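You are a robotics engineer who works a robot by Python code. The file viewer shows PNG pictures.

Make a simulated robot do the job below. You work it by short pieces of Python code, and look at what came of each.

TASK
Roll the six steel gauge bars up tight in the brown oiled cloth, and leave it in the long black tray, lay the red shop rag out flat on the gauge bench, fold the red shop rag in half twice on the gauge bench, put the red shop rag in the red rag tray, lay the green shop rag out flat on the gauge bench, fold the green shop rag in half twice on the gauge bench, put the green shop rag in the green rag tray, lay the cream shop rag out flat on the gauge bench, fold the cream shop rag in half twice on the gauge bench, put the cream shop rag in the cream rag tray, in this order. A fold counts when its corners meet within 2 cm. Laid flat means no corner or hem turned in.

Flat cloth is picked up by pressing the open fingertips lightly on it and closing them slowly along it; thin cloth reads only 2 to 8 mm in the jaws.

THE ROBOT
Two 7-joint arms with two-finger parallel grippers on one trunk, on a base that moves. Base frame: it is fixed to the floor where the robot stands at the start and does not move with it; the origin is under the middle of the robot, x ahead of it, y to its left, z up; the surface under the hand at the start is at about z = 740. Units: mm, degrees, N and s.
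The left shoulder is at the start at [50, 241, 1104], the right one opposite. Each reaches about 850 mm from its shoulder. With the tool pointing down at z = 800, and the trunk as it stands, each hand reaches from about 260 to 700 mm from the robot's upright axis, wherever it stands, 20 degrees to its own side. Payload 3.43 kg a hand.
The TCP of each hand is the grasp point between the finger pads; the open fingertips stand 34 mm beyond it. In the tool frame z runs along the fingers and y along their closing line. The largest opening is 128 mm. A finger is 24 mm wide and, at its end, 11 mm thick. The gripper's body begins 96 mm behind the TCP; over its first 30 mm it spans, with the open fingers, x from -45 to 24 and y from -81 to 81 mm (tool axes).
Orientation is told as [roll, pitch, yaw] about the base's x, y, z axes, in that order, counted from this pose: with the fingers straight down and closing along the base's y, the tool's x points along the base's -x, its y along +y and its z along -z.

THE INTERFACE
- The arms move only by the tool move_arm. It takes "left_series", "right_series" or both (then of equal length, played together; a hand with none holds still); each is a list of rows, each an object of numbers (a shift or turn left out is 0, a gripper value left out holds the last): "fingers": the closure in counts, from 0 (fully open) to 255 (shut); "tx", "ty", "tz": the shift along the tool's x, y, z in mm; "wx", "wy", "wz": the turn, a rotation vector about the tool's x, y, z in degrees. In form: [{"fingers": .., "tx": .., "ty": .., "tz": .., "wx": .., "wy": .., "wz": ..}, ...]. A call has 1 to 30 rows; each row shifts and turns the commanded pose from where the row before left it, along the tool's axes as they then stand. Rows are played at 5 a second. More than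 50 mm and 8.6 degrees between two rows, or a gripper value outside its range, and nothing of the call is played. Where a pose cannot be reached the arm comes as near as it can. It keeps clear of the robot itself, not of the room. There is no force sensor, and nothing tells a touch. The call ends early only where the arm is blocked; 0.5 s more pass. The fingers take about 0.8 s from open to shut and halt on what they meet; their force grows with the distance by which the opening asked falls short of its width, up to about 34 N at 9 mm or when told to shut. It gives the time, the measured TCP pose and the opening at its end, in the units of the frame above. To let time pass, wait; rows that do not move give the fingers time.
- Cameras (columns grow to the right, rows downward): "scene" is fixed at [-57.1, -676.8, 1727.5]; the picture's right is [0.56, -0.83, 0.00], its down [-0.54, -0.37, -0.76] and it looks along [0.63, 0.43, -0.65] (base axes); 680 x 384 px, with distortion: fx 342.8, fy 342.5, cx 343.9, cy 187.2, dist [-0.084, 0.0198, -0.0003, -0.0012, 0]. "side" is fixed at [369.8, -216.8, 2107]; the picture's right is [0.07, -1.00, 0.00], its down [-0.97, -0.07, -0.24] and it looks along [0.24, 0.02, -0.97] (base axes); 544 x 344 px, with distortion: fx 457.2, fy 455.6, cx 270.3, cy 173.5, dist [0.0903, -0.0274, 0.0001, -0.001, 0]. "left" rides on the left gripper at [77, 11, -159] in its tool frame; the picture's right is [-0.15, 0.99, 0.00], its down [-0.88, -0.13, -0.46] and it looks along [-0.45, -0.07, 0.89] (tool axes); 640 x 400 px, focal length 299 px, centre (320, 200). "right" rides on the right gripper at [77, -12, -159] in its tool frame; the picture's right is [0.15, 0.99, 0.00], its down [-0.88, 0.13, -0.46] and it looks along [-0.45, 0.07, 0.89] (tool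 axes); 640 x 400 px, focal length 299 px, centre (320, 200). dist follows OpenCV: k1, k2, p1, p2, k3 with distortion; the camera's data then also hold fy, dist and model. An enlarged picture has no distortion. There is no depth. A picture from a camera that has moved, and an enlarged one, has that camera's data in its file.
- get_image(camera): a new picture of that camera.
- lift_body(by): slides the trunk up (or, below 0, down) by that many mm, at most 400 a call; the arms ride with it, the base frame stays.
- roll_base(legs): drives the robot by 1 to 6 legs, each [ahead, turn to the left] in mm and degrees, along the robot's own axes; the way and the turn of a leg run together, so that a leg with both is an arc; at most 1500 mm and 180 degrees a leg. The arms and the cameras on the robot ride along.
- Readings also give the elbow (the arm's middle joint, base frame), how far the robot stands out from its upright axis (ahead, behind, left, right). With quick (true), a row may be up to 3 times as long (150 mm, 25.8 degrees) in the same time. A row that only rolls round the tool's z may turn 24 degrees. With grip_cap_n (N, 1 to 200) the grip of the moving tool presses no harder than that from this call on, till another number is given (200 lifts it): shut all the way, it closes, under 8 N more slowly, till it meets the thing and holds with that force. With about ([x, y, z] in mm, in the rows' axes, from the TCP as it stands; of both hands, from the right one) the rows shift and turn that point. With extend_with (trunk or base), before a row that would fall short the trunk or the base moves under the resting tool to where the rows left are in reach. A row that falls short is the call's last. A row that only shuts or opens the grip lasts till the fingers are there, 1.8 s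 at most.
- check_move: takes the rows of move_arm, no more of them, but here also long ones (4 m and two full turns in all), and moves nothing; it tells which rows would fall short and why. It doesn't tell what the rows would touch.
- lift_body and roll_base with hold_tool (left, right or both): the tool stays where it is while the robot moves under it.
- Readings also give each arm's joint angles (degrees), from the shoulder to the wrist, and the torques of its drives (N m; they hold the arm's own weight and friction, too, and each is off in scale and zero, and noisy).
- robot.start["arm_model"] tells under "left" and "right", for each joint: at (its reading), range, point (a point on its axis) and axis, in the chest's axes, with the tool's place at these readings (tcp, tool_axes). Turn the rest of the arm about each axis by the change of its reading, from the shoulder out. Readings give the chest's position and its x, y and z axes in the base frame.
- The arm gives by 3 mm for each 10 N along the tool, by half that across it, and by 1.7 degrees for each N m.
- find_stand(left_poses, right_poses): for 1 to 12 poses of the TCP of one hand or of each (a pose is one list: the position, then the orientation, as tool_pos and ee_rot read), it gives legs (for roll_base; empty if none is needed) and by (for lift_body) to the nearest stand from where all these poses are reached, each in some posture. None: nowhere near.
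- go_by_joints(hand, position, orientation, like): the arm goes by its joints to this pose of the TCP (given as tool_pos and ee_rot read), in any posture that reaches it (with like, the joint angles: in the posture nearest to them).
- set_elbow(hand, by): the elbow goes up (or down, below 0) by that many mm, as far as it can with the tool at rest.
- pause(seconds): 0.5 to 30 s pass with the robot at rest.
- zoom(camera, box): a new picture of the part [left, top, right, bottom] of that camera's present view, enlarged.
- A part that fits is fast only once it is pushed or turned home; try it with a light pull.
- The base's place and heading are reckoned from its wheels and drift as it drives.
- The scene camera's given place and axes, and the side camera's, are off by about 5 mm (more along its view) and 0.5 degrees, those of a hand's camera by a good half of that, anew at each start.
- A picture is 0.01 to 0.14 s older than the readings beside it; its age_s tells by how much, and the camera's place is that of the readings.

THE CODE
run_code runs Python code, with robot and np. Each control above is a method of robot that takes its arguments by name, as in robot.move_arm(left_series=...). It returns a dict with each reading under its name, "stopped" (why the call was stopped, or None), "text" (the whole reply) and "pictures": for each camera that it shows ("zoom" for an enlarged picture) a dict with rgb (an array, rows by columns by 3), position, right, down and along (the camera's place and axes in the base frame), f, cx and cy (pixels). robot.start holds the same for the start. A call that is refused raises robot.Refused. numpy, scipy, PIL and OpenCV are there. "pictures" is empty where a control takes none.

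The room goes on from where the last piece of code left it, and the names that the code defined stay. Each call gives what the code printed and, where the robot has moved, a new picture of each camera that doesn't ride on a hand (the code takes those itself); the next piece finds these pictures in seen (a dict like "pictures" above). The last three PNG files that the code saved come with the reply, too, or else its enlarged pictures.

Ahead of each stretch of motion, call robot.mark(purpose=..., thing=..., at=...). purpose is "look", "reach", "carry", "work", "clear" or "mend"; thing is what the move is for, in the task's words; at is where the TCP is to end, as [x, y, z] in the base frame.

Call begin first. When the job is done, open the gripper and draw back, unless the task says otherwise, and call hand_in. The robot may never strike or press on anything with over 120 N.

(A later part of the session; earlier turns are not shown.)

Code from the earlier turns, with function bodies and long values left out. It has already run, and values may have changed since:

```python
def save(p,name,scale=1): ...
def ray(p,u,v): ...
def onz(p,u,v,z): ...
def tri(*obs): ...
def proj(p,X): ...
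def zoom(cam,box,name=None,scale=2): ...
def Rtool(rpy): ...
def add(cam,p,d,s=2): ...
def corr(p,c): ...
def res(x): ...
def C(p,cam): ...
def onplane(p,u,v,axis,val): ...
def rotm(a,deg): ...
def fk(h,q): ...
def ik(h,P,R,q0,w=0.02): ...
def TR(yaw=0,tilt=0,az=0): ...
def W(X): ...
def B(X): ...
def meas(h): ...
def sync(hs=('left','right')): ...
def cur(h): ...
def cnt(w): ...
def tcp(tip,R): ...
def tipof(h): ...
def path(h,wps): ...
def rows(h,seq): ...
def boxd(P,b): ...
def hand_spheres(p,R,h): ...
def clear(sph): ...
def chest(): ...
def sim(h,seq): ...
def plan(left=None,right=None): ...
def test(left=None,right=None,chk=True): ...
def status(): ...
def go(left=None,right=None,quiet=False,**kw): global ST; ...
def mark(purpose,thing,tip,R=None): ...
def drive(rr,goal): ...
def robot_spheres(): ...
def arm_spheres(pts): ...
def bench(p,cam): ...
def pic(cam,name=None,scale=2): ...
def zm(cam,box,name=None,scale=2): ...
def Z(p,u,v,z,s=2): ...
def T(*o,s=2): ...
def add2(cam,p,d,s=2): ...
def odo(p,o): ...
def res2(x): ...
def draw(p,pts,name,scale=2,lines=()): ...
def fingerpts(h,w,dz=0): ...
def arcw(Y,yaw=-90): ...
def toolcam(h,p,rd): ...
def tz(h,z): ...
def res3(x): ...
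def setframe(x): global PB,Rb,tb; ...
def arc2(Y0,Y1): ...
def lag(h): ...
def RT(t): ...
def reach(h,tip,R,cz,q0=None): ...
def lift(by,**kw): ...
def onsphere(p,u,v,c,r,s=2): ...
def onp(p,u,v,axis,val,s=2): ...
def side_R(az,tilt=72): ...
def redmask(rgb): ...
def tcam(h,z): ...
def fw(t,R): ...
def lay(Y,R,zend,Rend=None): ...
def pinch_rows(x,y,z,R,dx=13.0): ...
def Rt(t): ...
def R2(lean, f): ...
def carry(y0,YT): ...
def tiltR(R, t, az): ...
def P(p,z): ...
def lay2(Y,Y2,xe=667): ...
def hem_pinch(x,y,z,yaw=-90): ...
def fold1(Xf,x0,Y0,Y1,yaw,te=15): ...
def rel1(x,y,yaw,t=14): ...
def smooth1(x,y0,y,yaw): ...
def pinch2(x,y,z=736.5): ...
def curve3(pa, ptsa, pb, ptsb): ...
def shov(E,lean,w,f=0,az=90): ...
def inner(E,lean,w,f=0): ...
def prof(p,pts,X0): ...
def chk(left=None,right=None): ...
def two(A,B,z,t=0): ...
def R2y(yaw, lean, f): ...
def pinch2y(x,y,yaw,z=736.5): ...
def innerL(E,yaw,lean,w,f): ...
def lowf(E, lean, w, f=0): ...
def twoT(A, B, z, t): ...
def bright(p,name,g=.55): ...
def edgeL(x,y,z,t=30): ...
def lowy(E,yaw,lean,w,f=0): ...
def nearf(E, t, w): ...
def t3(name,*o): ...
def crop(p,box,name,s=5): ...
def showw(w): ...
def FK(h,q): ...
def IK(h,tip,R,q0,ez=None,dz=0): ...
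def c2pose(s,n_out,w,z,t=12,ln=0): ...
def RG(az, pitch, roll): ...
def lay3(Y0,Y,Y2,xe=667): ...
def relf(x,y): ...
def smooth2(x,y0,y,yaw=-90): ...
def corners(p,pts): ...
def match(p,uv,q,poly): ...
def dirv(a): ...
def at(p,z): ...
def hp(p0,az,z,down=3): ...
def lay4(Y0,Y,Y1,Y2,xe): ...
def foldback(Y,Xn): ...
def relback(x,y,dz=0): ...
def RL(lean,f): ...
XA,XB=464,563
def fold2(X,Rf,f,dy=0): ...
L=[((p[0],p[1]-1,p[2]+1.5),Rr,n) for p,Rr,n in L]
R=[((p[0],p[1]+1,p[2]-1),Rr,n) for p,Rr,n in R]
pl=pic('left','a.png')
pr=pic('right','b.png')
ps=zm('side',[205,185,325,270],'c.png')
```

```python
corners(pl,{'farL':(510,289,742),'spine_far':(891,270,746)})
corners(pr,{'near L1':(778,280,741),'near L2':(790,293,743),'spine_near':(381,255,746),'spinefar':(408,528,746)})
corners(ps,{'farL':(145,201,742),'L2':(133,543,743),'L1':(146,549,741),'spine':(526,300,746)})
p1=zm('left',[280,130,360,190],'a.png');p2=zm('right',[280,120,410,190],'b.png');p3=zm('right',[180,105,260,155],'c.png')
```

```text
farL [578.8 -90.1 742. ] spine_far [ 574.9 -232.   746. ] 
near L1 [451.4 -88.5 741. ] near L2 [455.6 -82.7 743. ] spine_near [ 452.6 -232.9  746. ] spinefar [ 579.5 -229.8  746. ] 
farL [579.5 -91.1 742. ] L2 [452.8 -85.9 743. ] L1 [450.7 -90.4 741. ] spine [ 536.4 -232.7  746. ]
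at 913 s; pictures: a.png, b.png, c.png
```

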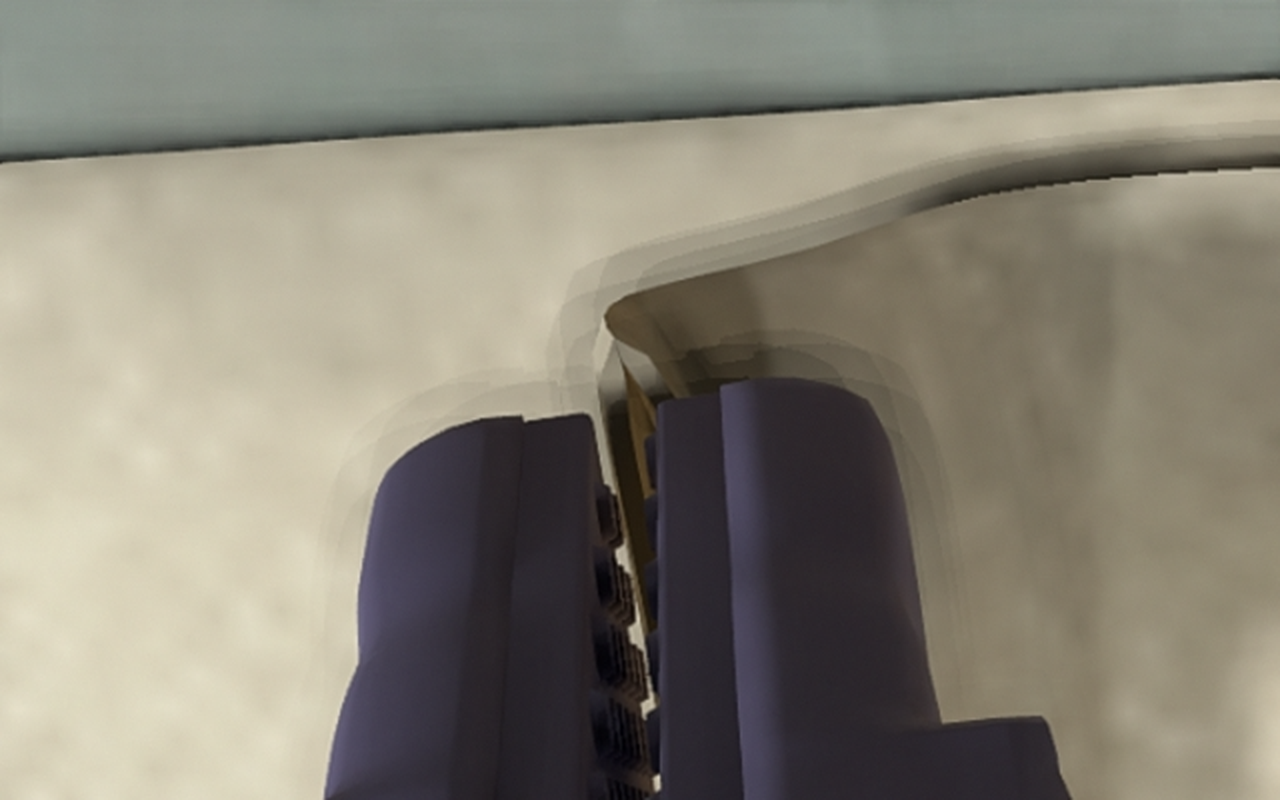

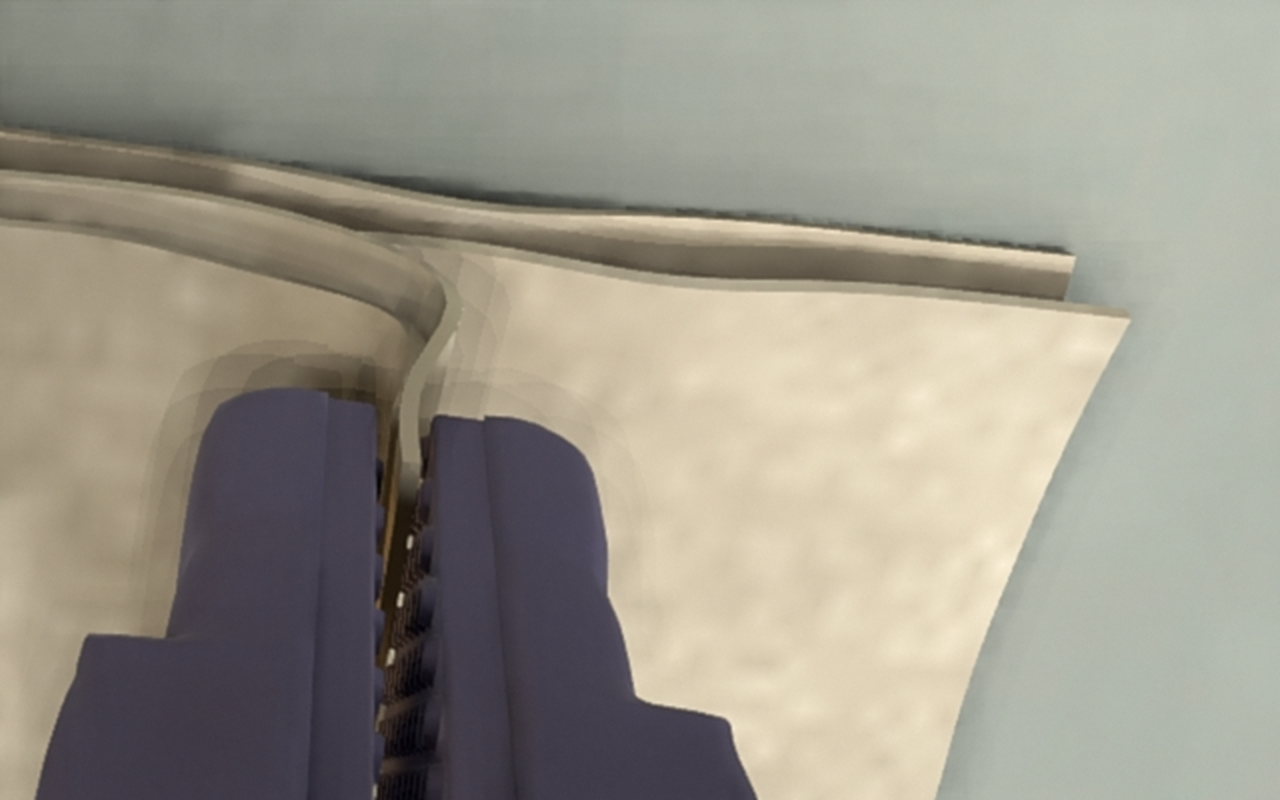

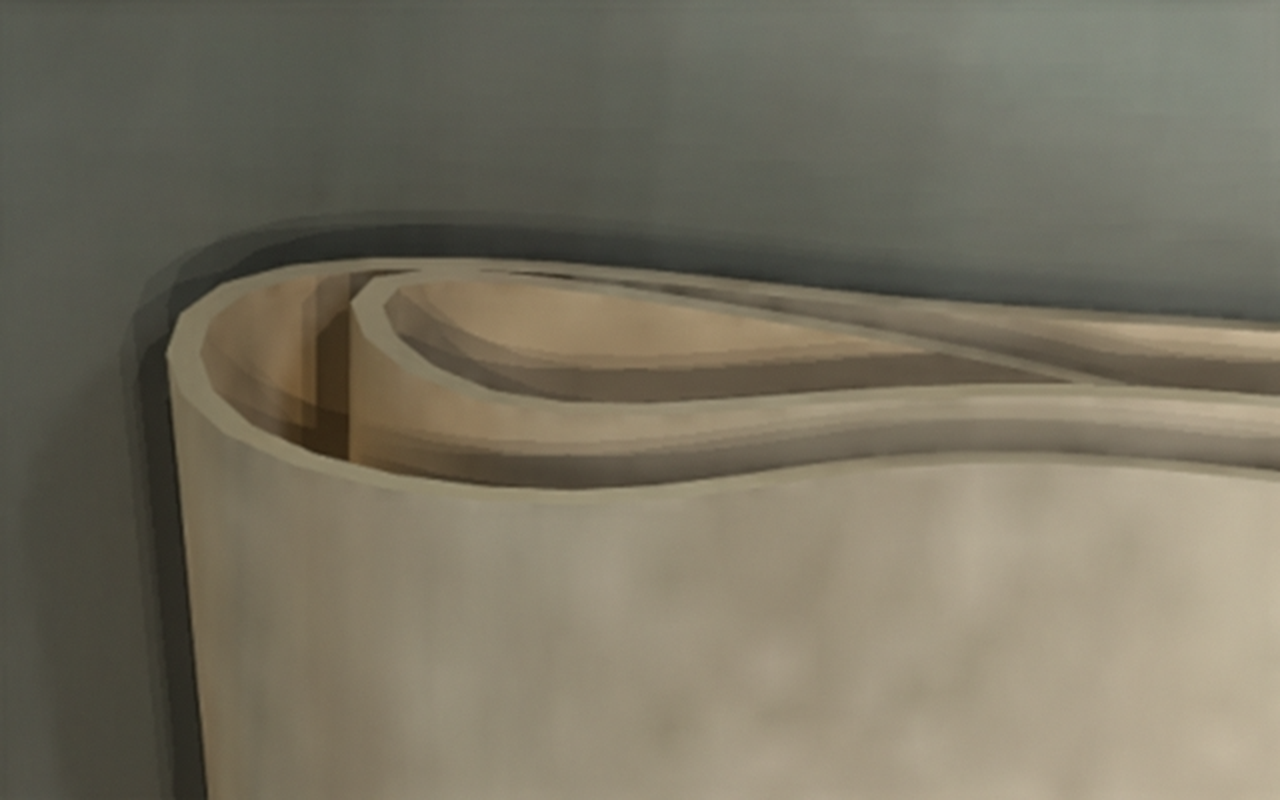

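```python
L=[((XB-0.5,-127,760),RL(-14,-3),3),((XB-0.5,-112,754.5),RL(-14,-3),2),((XB-0.5,-106,751),RL(-14,-3),2)]
R=[((XA-1,-124,759),R2(-14,7),3),((XA-1,-109,754),R2(-14,7),2),((XA-1,-102,750.5),R2(-14,7),2)]
test(L,R)
mark('work','cream shop rag',R[-1][0],R[-1][1])
go(L,R)
pl=zm('left',[220,100,460,250],'a.png');pr=zm('right',[180,100,420,250],'b.png');ps=zm('side',[205,185,325,270],'c.png')
```

```text
sim left ik err 0.0 clearance (46, 'shelf', 26, 0) q end [  77.   23. -105.   98.   75.  -86. -101.] j4 96.0 98.0 |j6| 88.0 |j7| 101.0
 sim right ik err 0.0 clearance (54, 'shelf', 19, 0) q end [  77.   -5. -112.  101. -121.   62.  -65.] j4 101.0 110.0 |j6| 64.0 |j7| 65.0
  left 7 rows, max step 10.2 mm 0.3 deg
  right 7 rows, max step 10.3 mm 0.3 deg
  hand-hand gap (26, 0)
   every row is in reach
t 914.8
left tip [ 563.1 -104.1  752.5] err [0.5 1.7 1.4] 0.5deg w 1.8 elbow [ 506.  102. 1112.] q [  77.   23. -105.   98.   74.  -86. -102.]
right tip [ 464.8 -102.1  750.7] err [1.9 0.2 0.3] 0.5deg w 2.2 elbow [ 514. -441. 1105.] q [  77.   -5. -112.  101. -120.   62.  -66.]
at 915 s; pictures: scene, side, a.png, b.png, c.png
```

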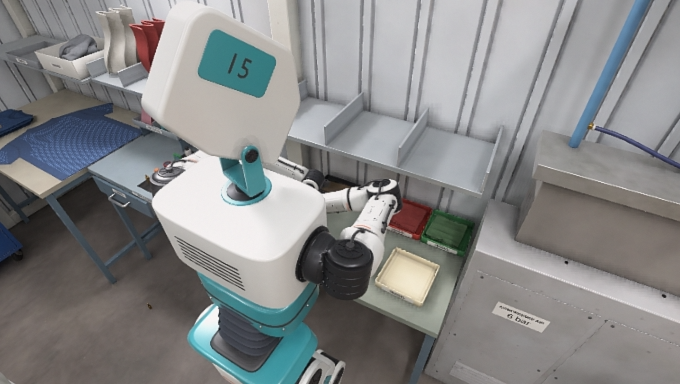

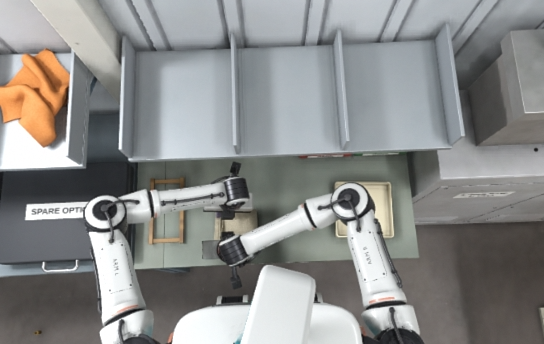

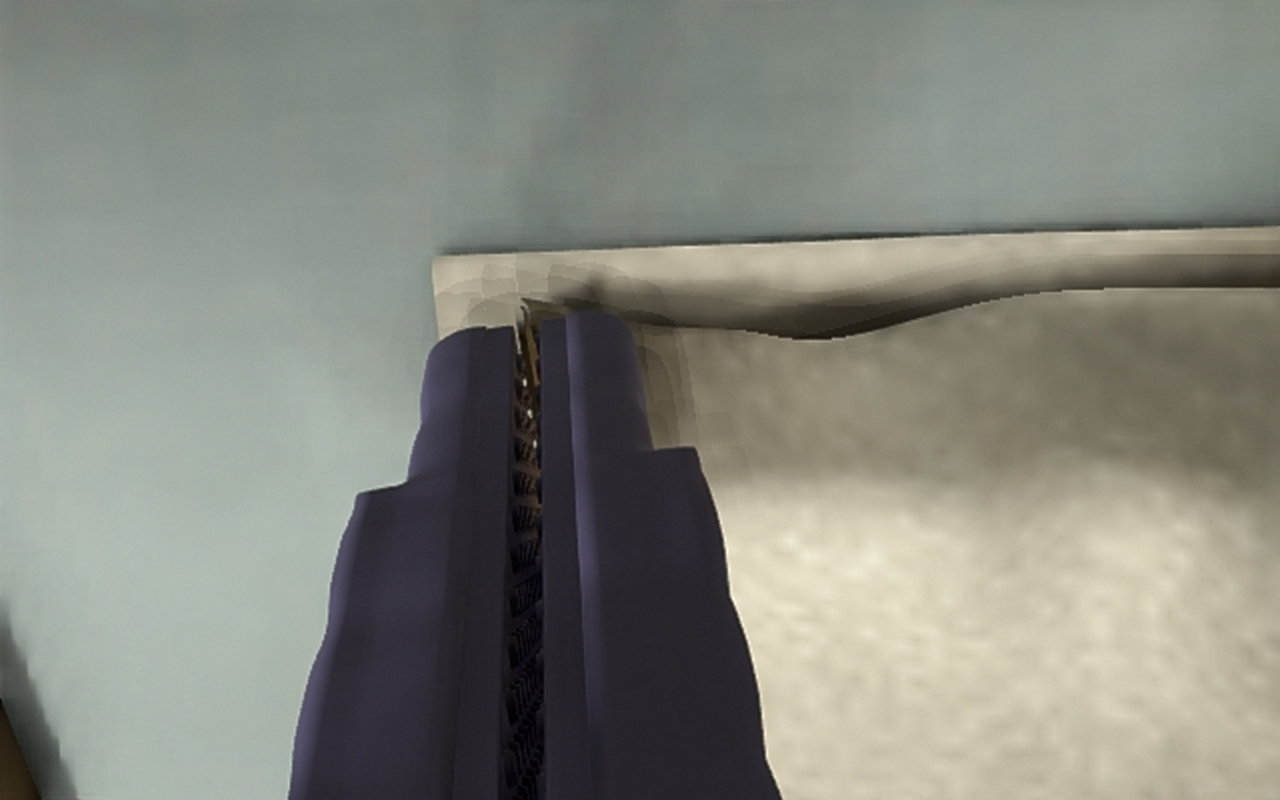

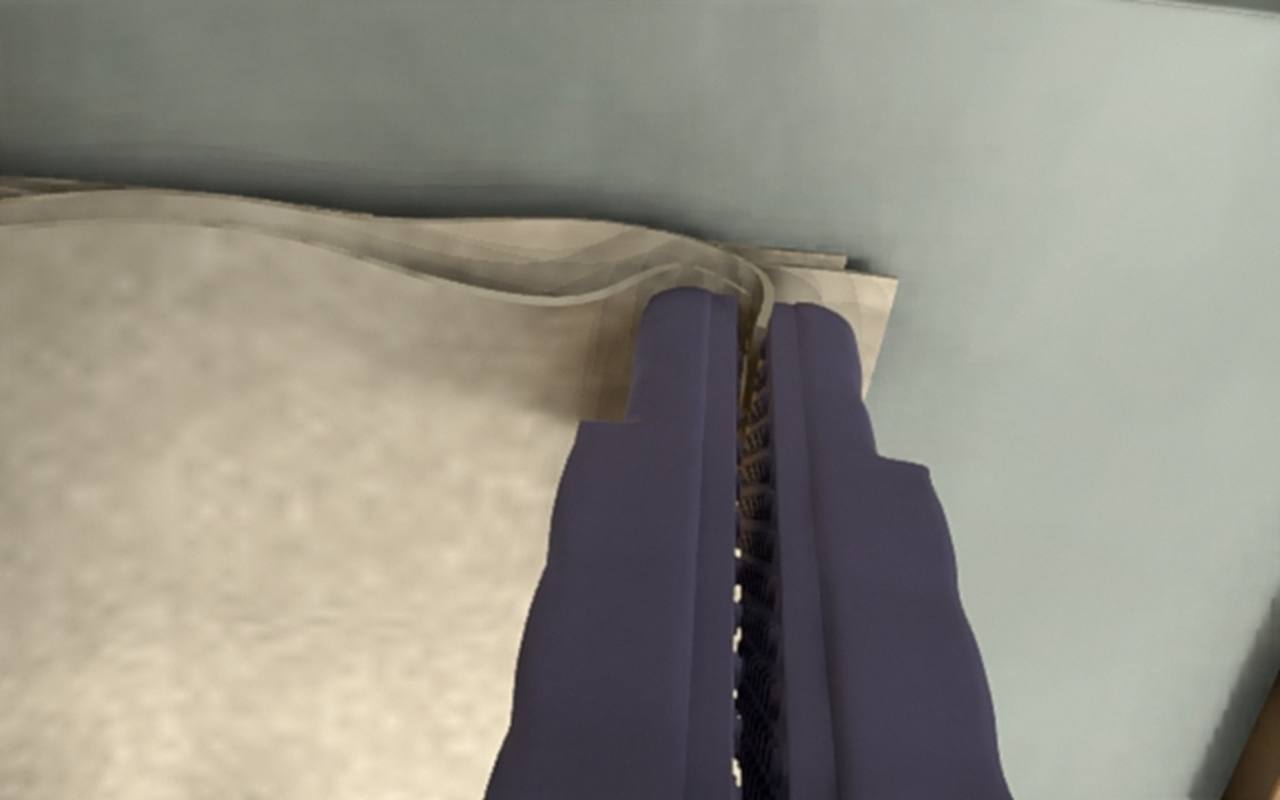

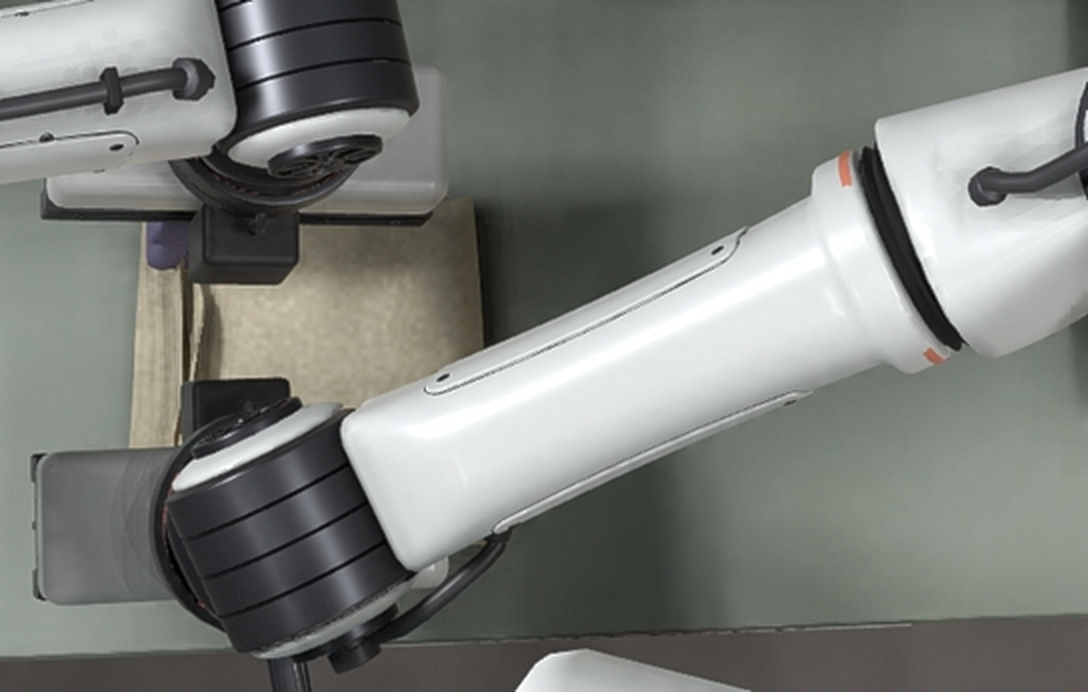

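```python
corners(pl,{'farL':(433,256,742),'topedge':(525,300,750),'topedge2':(1100,288,748),'lowedge':(1100,232,742)})
corners(pr,{'L1':(846,256,741),'L2':(897,278,743),'L3edge':(560,219,745),'L4edge':(200,221,748),'bend':(770,280,750)})
corners(ps,{'spine far':(472,200,746),'spine':(483,340,746),'hem':(135,350,743),'L3hem':(182,330,760),'L4hem':(203,330,760)})
pr=pic('right','b.png');pl=pic('left','a.png')
```

```text
farL [580.8 -90.6 742. ] topedge [ 577.  -104.7  750. ] topedge2 [ 572.9 -173.4  748. ] lowedge [ 577.4 -173.6  742. ] 
L1 [452.4 -88.3 741. ] L2 [454.1 -81.4 743. ] L3edge [ 448.3 -127.   745. ] L4edge [ 450.3 -168.1  748. ] bend [ 452.2 -100.8  750. ] 
spine far [ 574.7 -213.7  746. ] spine [ 522.1 -216.3  746. ] hem [523.6 -87.1 743. ] L3hem [ 528.1 -106.4  760. ] L4hem [ 527.8 -114.1  760. ]
at 915 s; pictures: b.png, a.png
```

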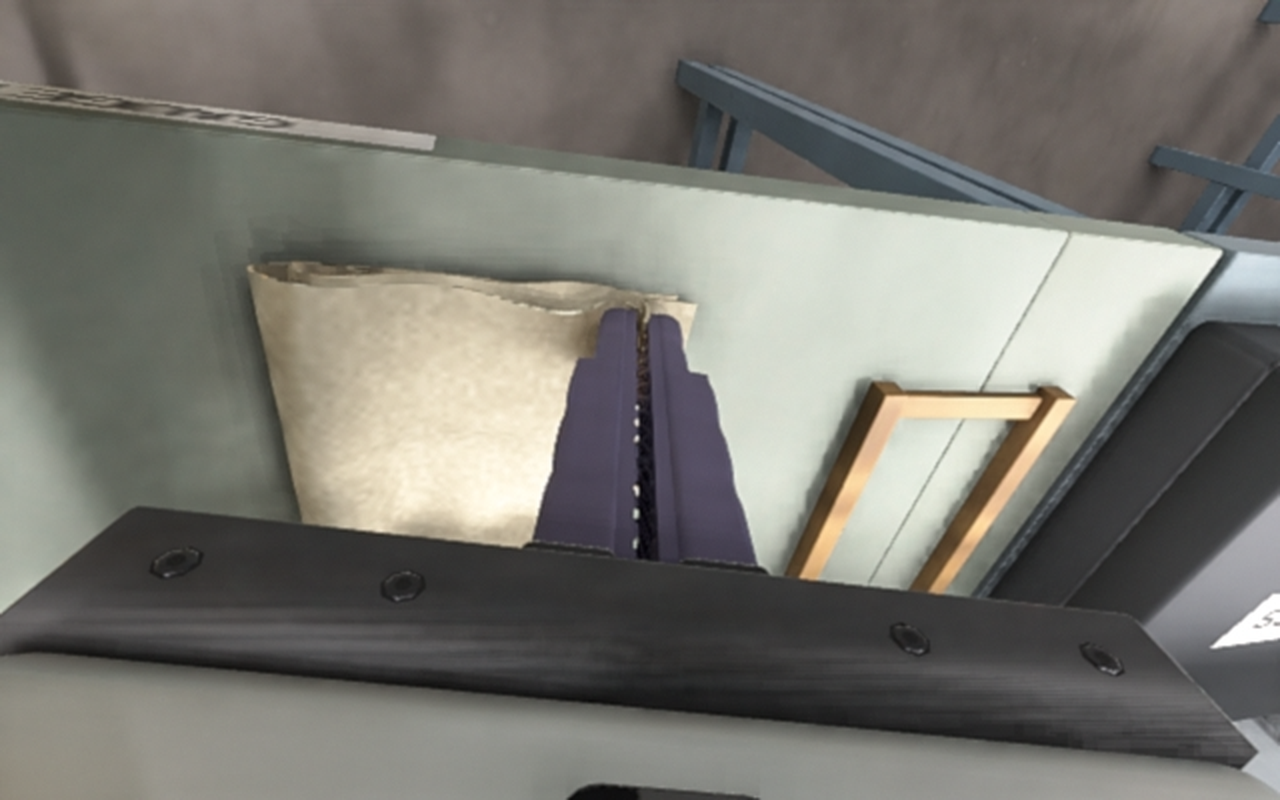

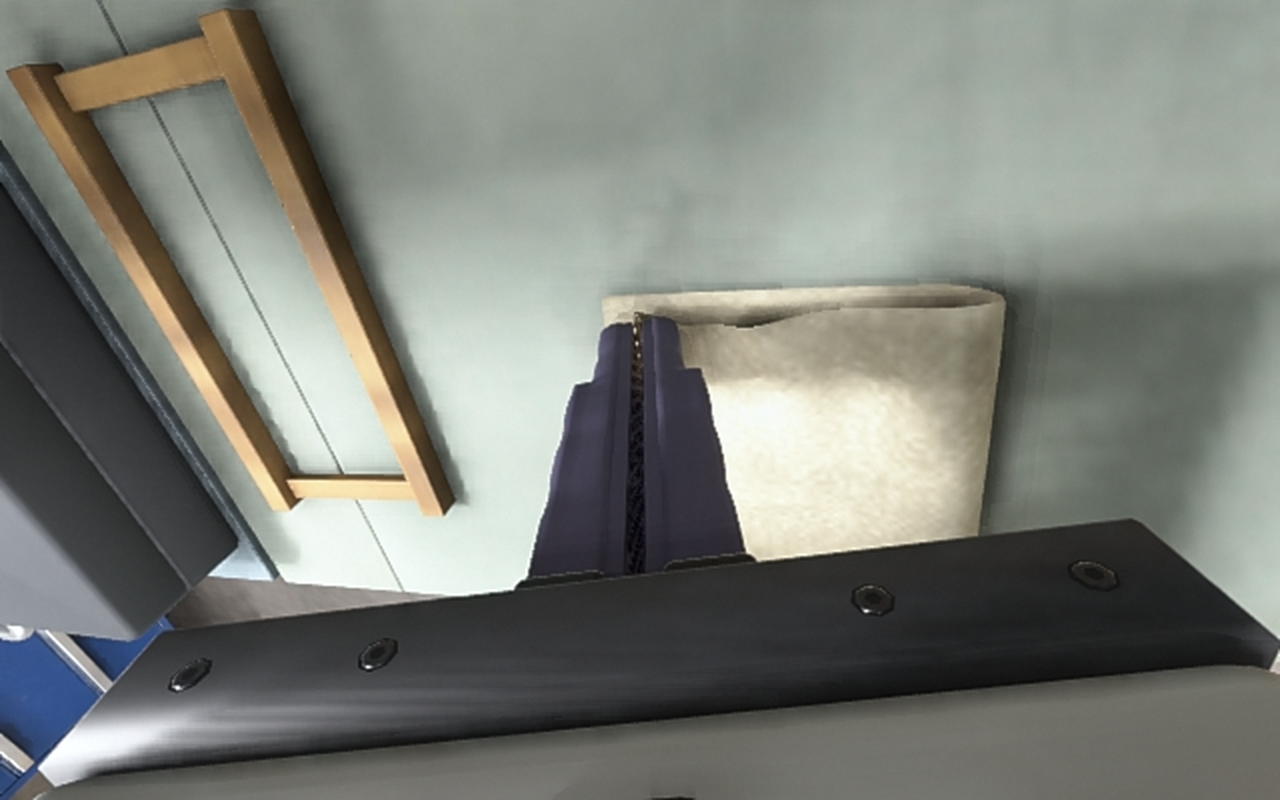

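```python
L=[((XB+0.5,-105,749.5),RL(-14,-3),1),(None,None,1,12),((XB+0.5,-89,752),RL(-14,-3),4,[20,27,34,34]),(None,None,2)]
R=[((XA-1,-100,749.5),R2(-14,7),1),(None,None,1,12),((XA-1,-84,752),R2(-14,7),4,[20,27,34,34]),(None,None,2)]
test(L,R)
mark('work','cream shop rag',R[2][0],R[2][1])
go(L,R)
pl=zm('left',[220,100,460,250],'a.png');pr=zm('right',[180,100,420,250],'b.png');ps=zm('side',[205,185,325,270],'c.png')
```

```text
sim left ik err 0.0 clearance (56, 'shelf', 25, 0) q end [  77.   26. -105.  100.   74.  -86. -102.] j4 98.0 100.0 |j6| 86.0 |j7| 102.0
 sim right ik err 0.0 clearance (61, 'shelf', 19, 0) q end [  76.   -8. -111.   98. -119.   63.  -66.] j4 98.0 101.0 |j6| 63.0 |j7| 66.0
  left 8 rows, max step 5.6 mm 0.0 deg
  right 8 rows, max step 5.6 mm 0.0 deg
  hand-hand gap (27, 0)
   every row is in reach
t 916.8
left tip [564.4 -86.8 752.8] err [1.  1.9 0.7] 0.5deg w 34.1 elbow [ 498.  121. 1117.] q [  77.   26. -105.   99.   74.  -86. -103.]
right tip [466. -85. 752.] err [ 3.  -0.7  0.1] 0.5deg w 33.9 elbow [ 512. -422. 1107.] q [  76.   -8. -111.   97. -119.   63.  -66.]
at 917 s; pictures: scene, side, a.png, b.png, c.png
```

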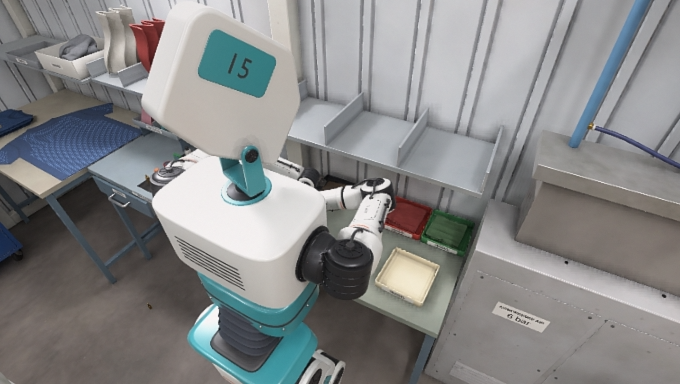

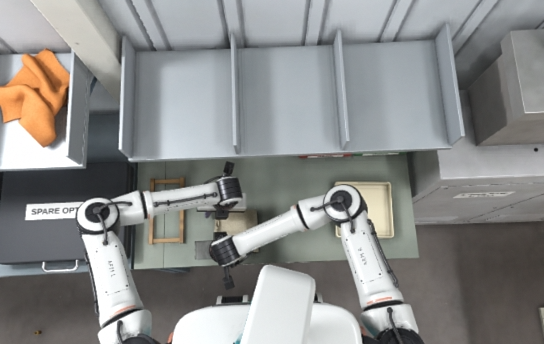

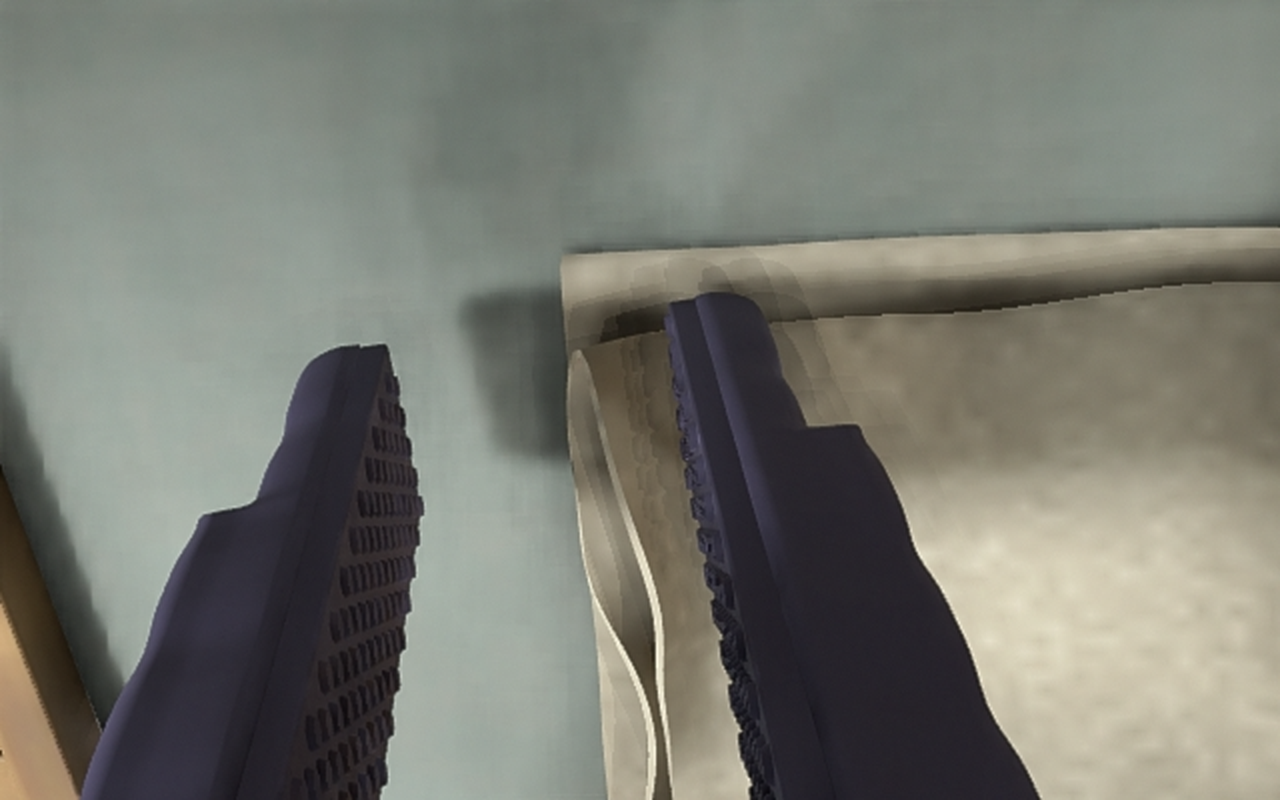

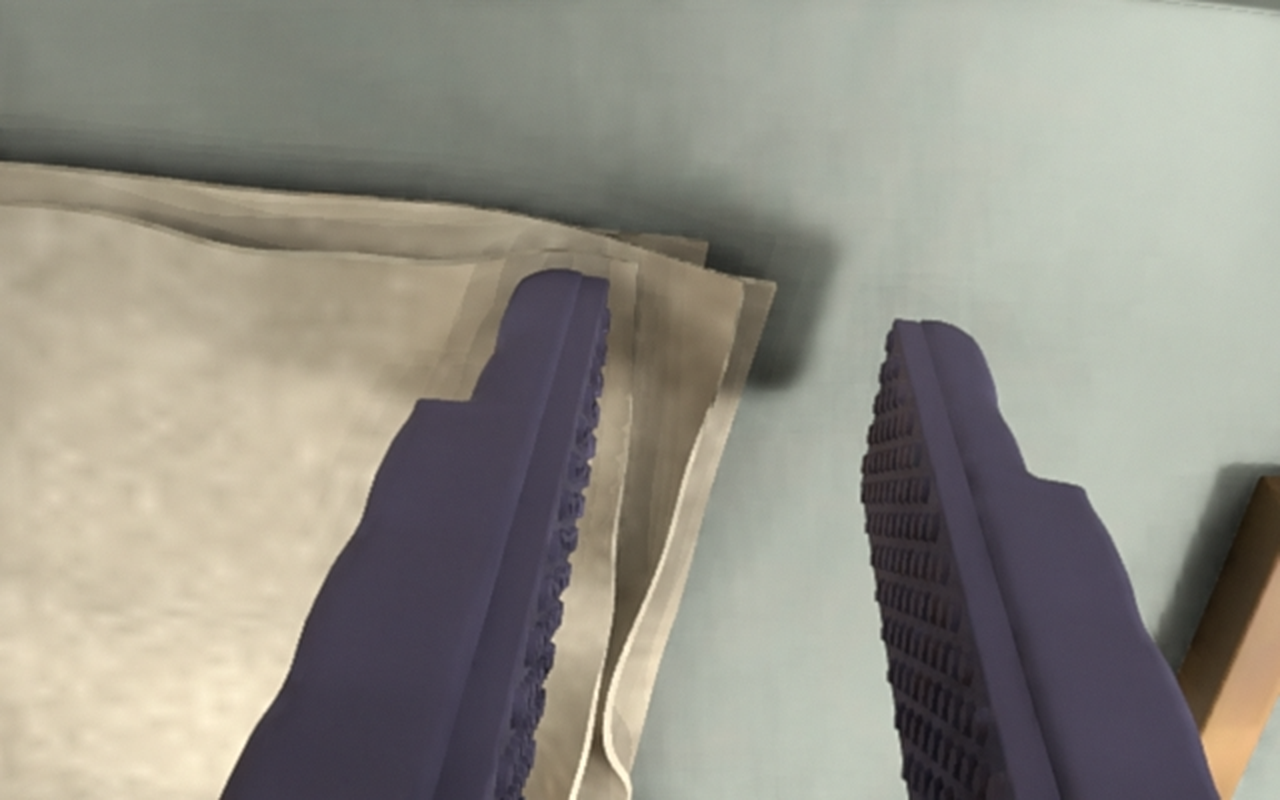

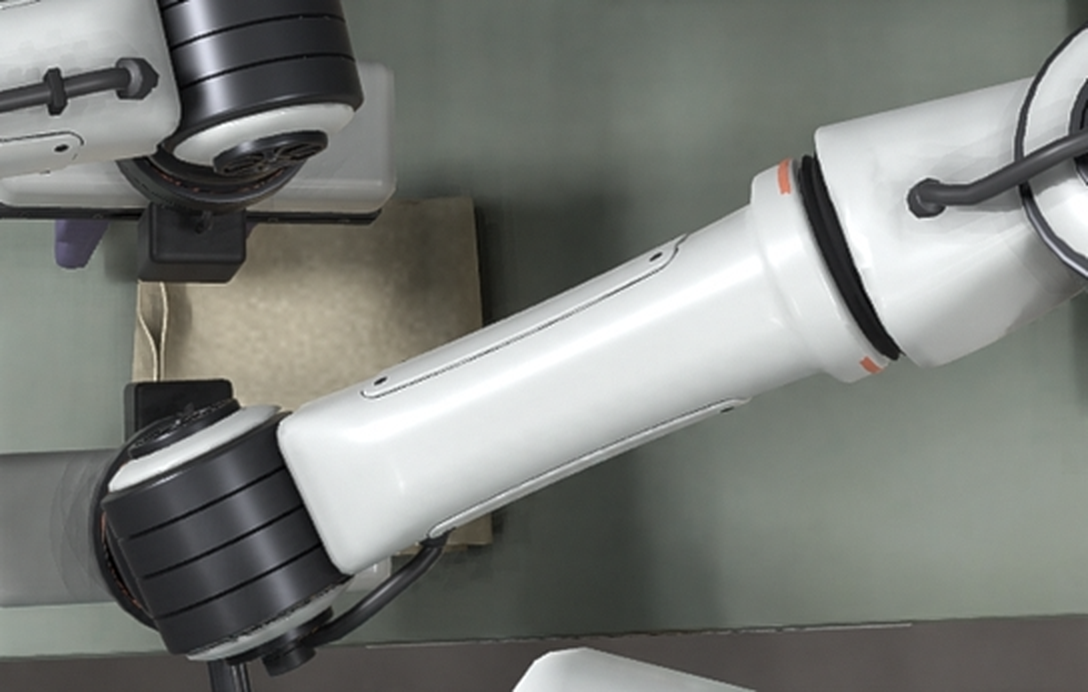

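```python
corners(pl,{'farLow':(562,257,742),'farUp':(578,350,750),'farUp':(578,350,755)})
corners(pr,{'L1':(708,243,741),'L2':(777,283,744),'L3':(743,282,748),'L4':(637,262,749)})
p1=zm('left',[300,140,380,290],'a.png');p2=zm('right',[260,130,350,290],'b.png');p3=zm('side',[212,205,242,240],'c.png')
```

```text
farLow [580.4 -89.5 742. ] farUp [573.  -93.4 755. ] 
L1 [450.9 -88.4 741. ] L2 [454.4 -79.2 744. ] L3 [452.6 -85.  748. ] L4 [450.4 -99.  749. ]
at 917 s; pictures: a.png, b.png, c.png
```

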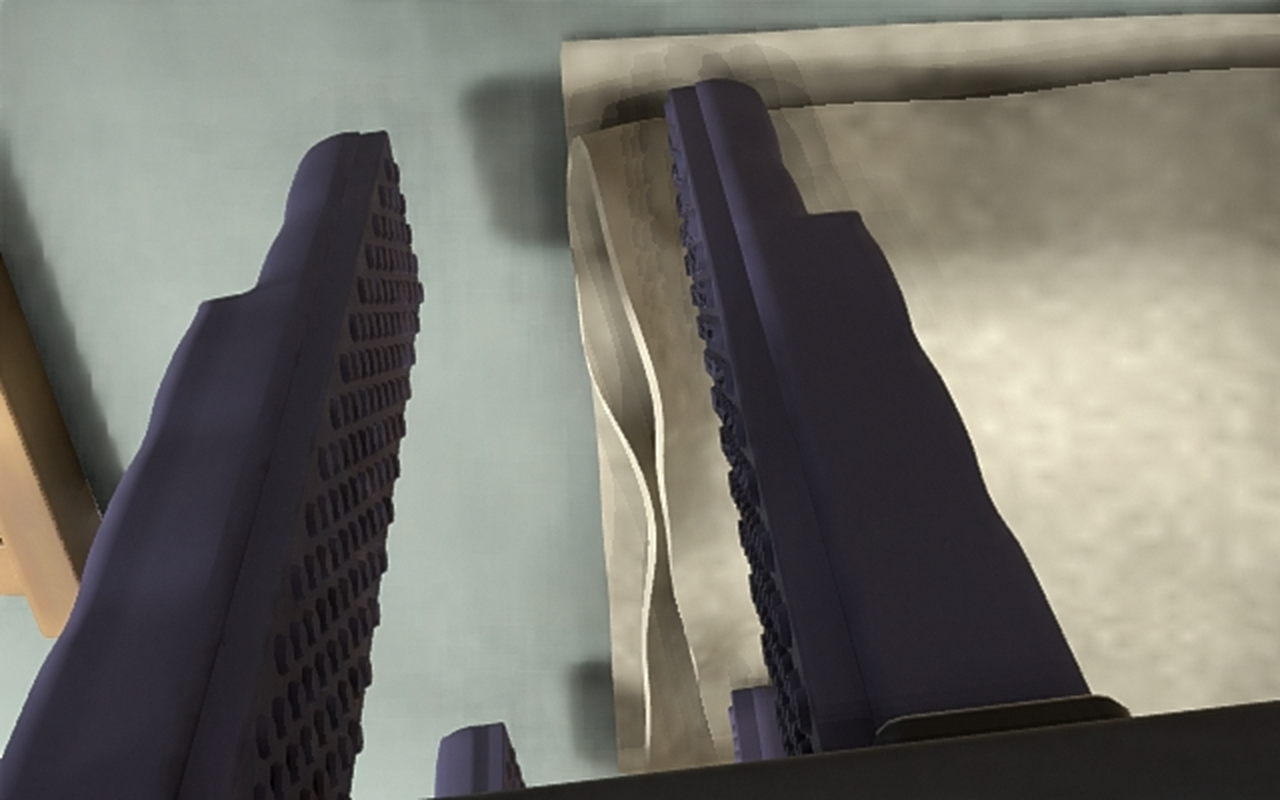

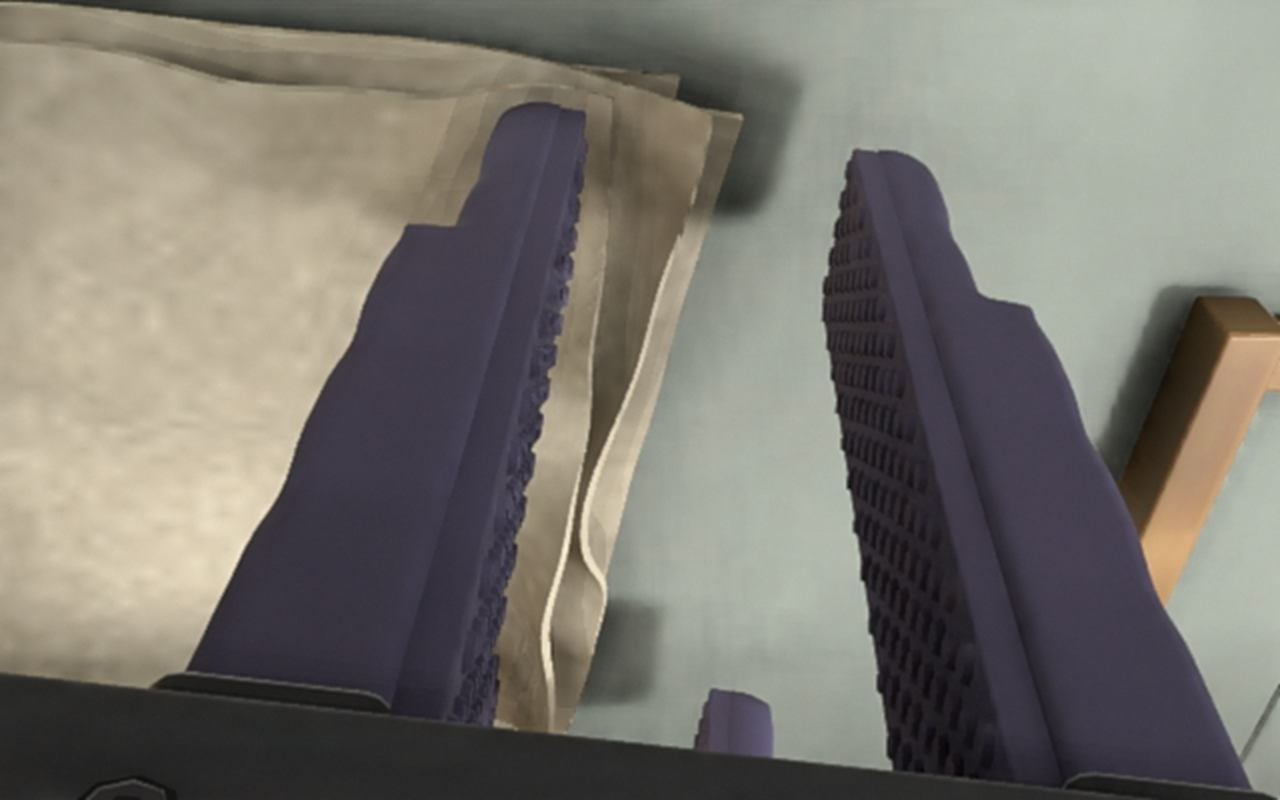

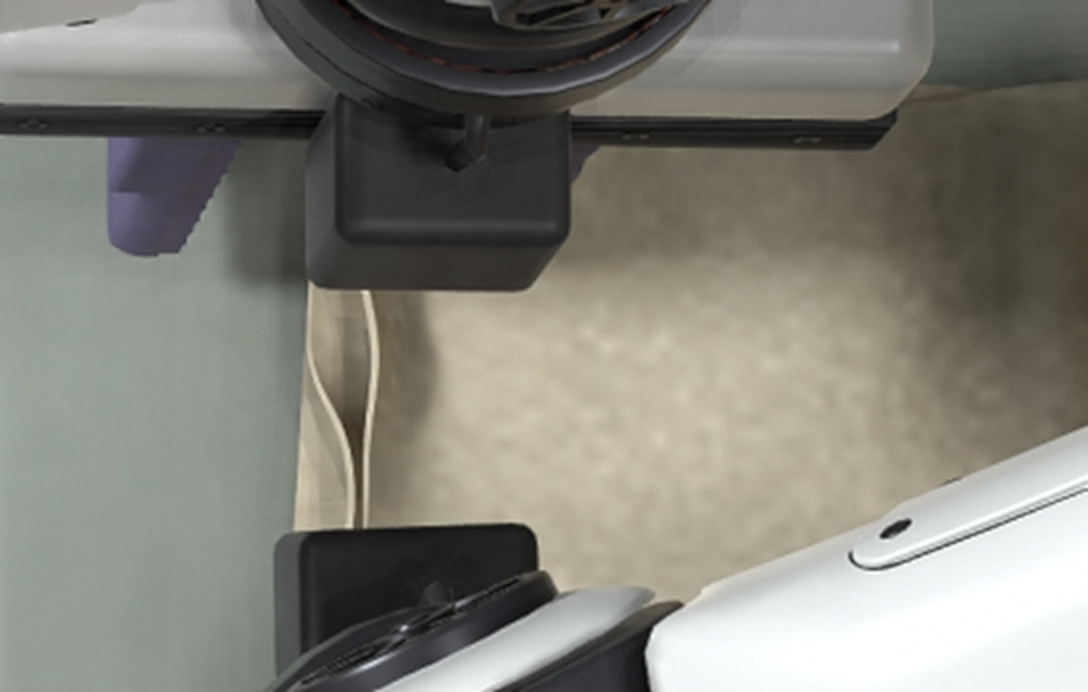

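```python
L=[((XB+1.5,-77,750.5),RL(-14,-3),4),(None,None,1)]
R=[((XA-1.5,-76,751.2),R2(-14,7),4),(None,None,1)]
test(L,R)
mark('work','cream shop rag',R[0][0],R[0][1])
go(L,R)
pl=zm('left',[220,130,460,290],'a.png');pr=zm('right',[180,130,420,290],'b.png');ps=zm('side',[205,185,325,270],'c.png')
```

```text
sim left ik err 0.0 clearance (57, 'shelf', 26, 0) q end [  77.   28. -106.  100.   74.  -85. -103.] j4 100.0 100.0 |j6| 86.0 |j7| 103.0
 sim right ik err 0.0 clearance (64, 'shelf', 19, 0) q end [  76.   -9. -111.   96. -119.   63.  -66.] j4 96.0 97.0 |j6| 63.0 |j7| 66.0
  left 5 rows, max step 4.1 mm 0.0 deg
  right 5 rows, max step 2.7 mm 0.0 deg
  hand-hand gap (28, 0)
   every row is in reach
t 917.9
left tip [565.2 -76.1 751.5] err [0.7 0.7 0.9] 0.5deg w 34.1 elbow [ 495.  127. 1116.] q [  77.   28. -106.  100.   74.  -86. -104.]
right tip [463.5 -77.2 752.3] err [ 1.  -0.8  1.2] 0.6deg w 34.0 elbow [ 511. -416. 1102.] q [  76.   -9. -111.   96. -118.   63.  -67.]
at 918 s; pictures: scene, side, a.png, b.png, c.png
```

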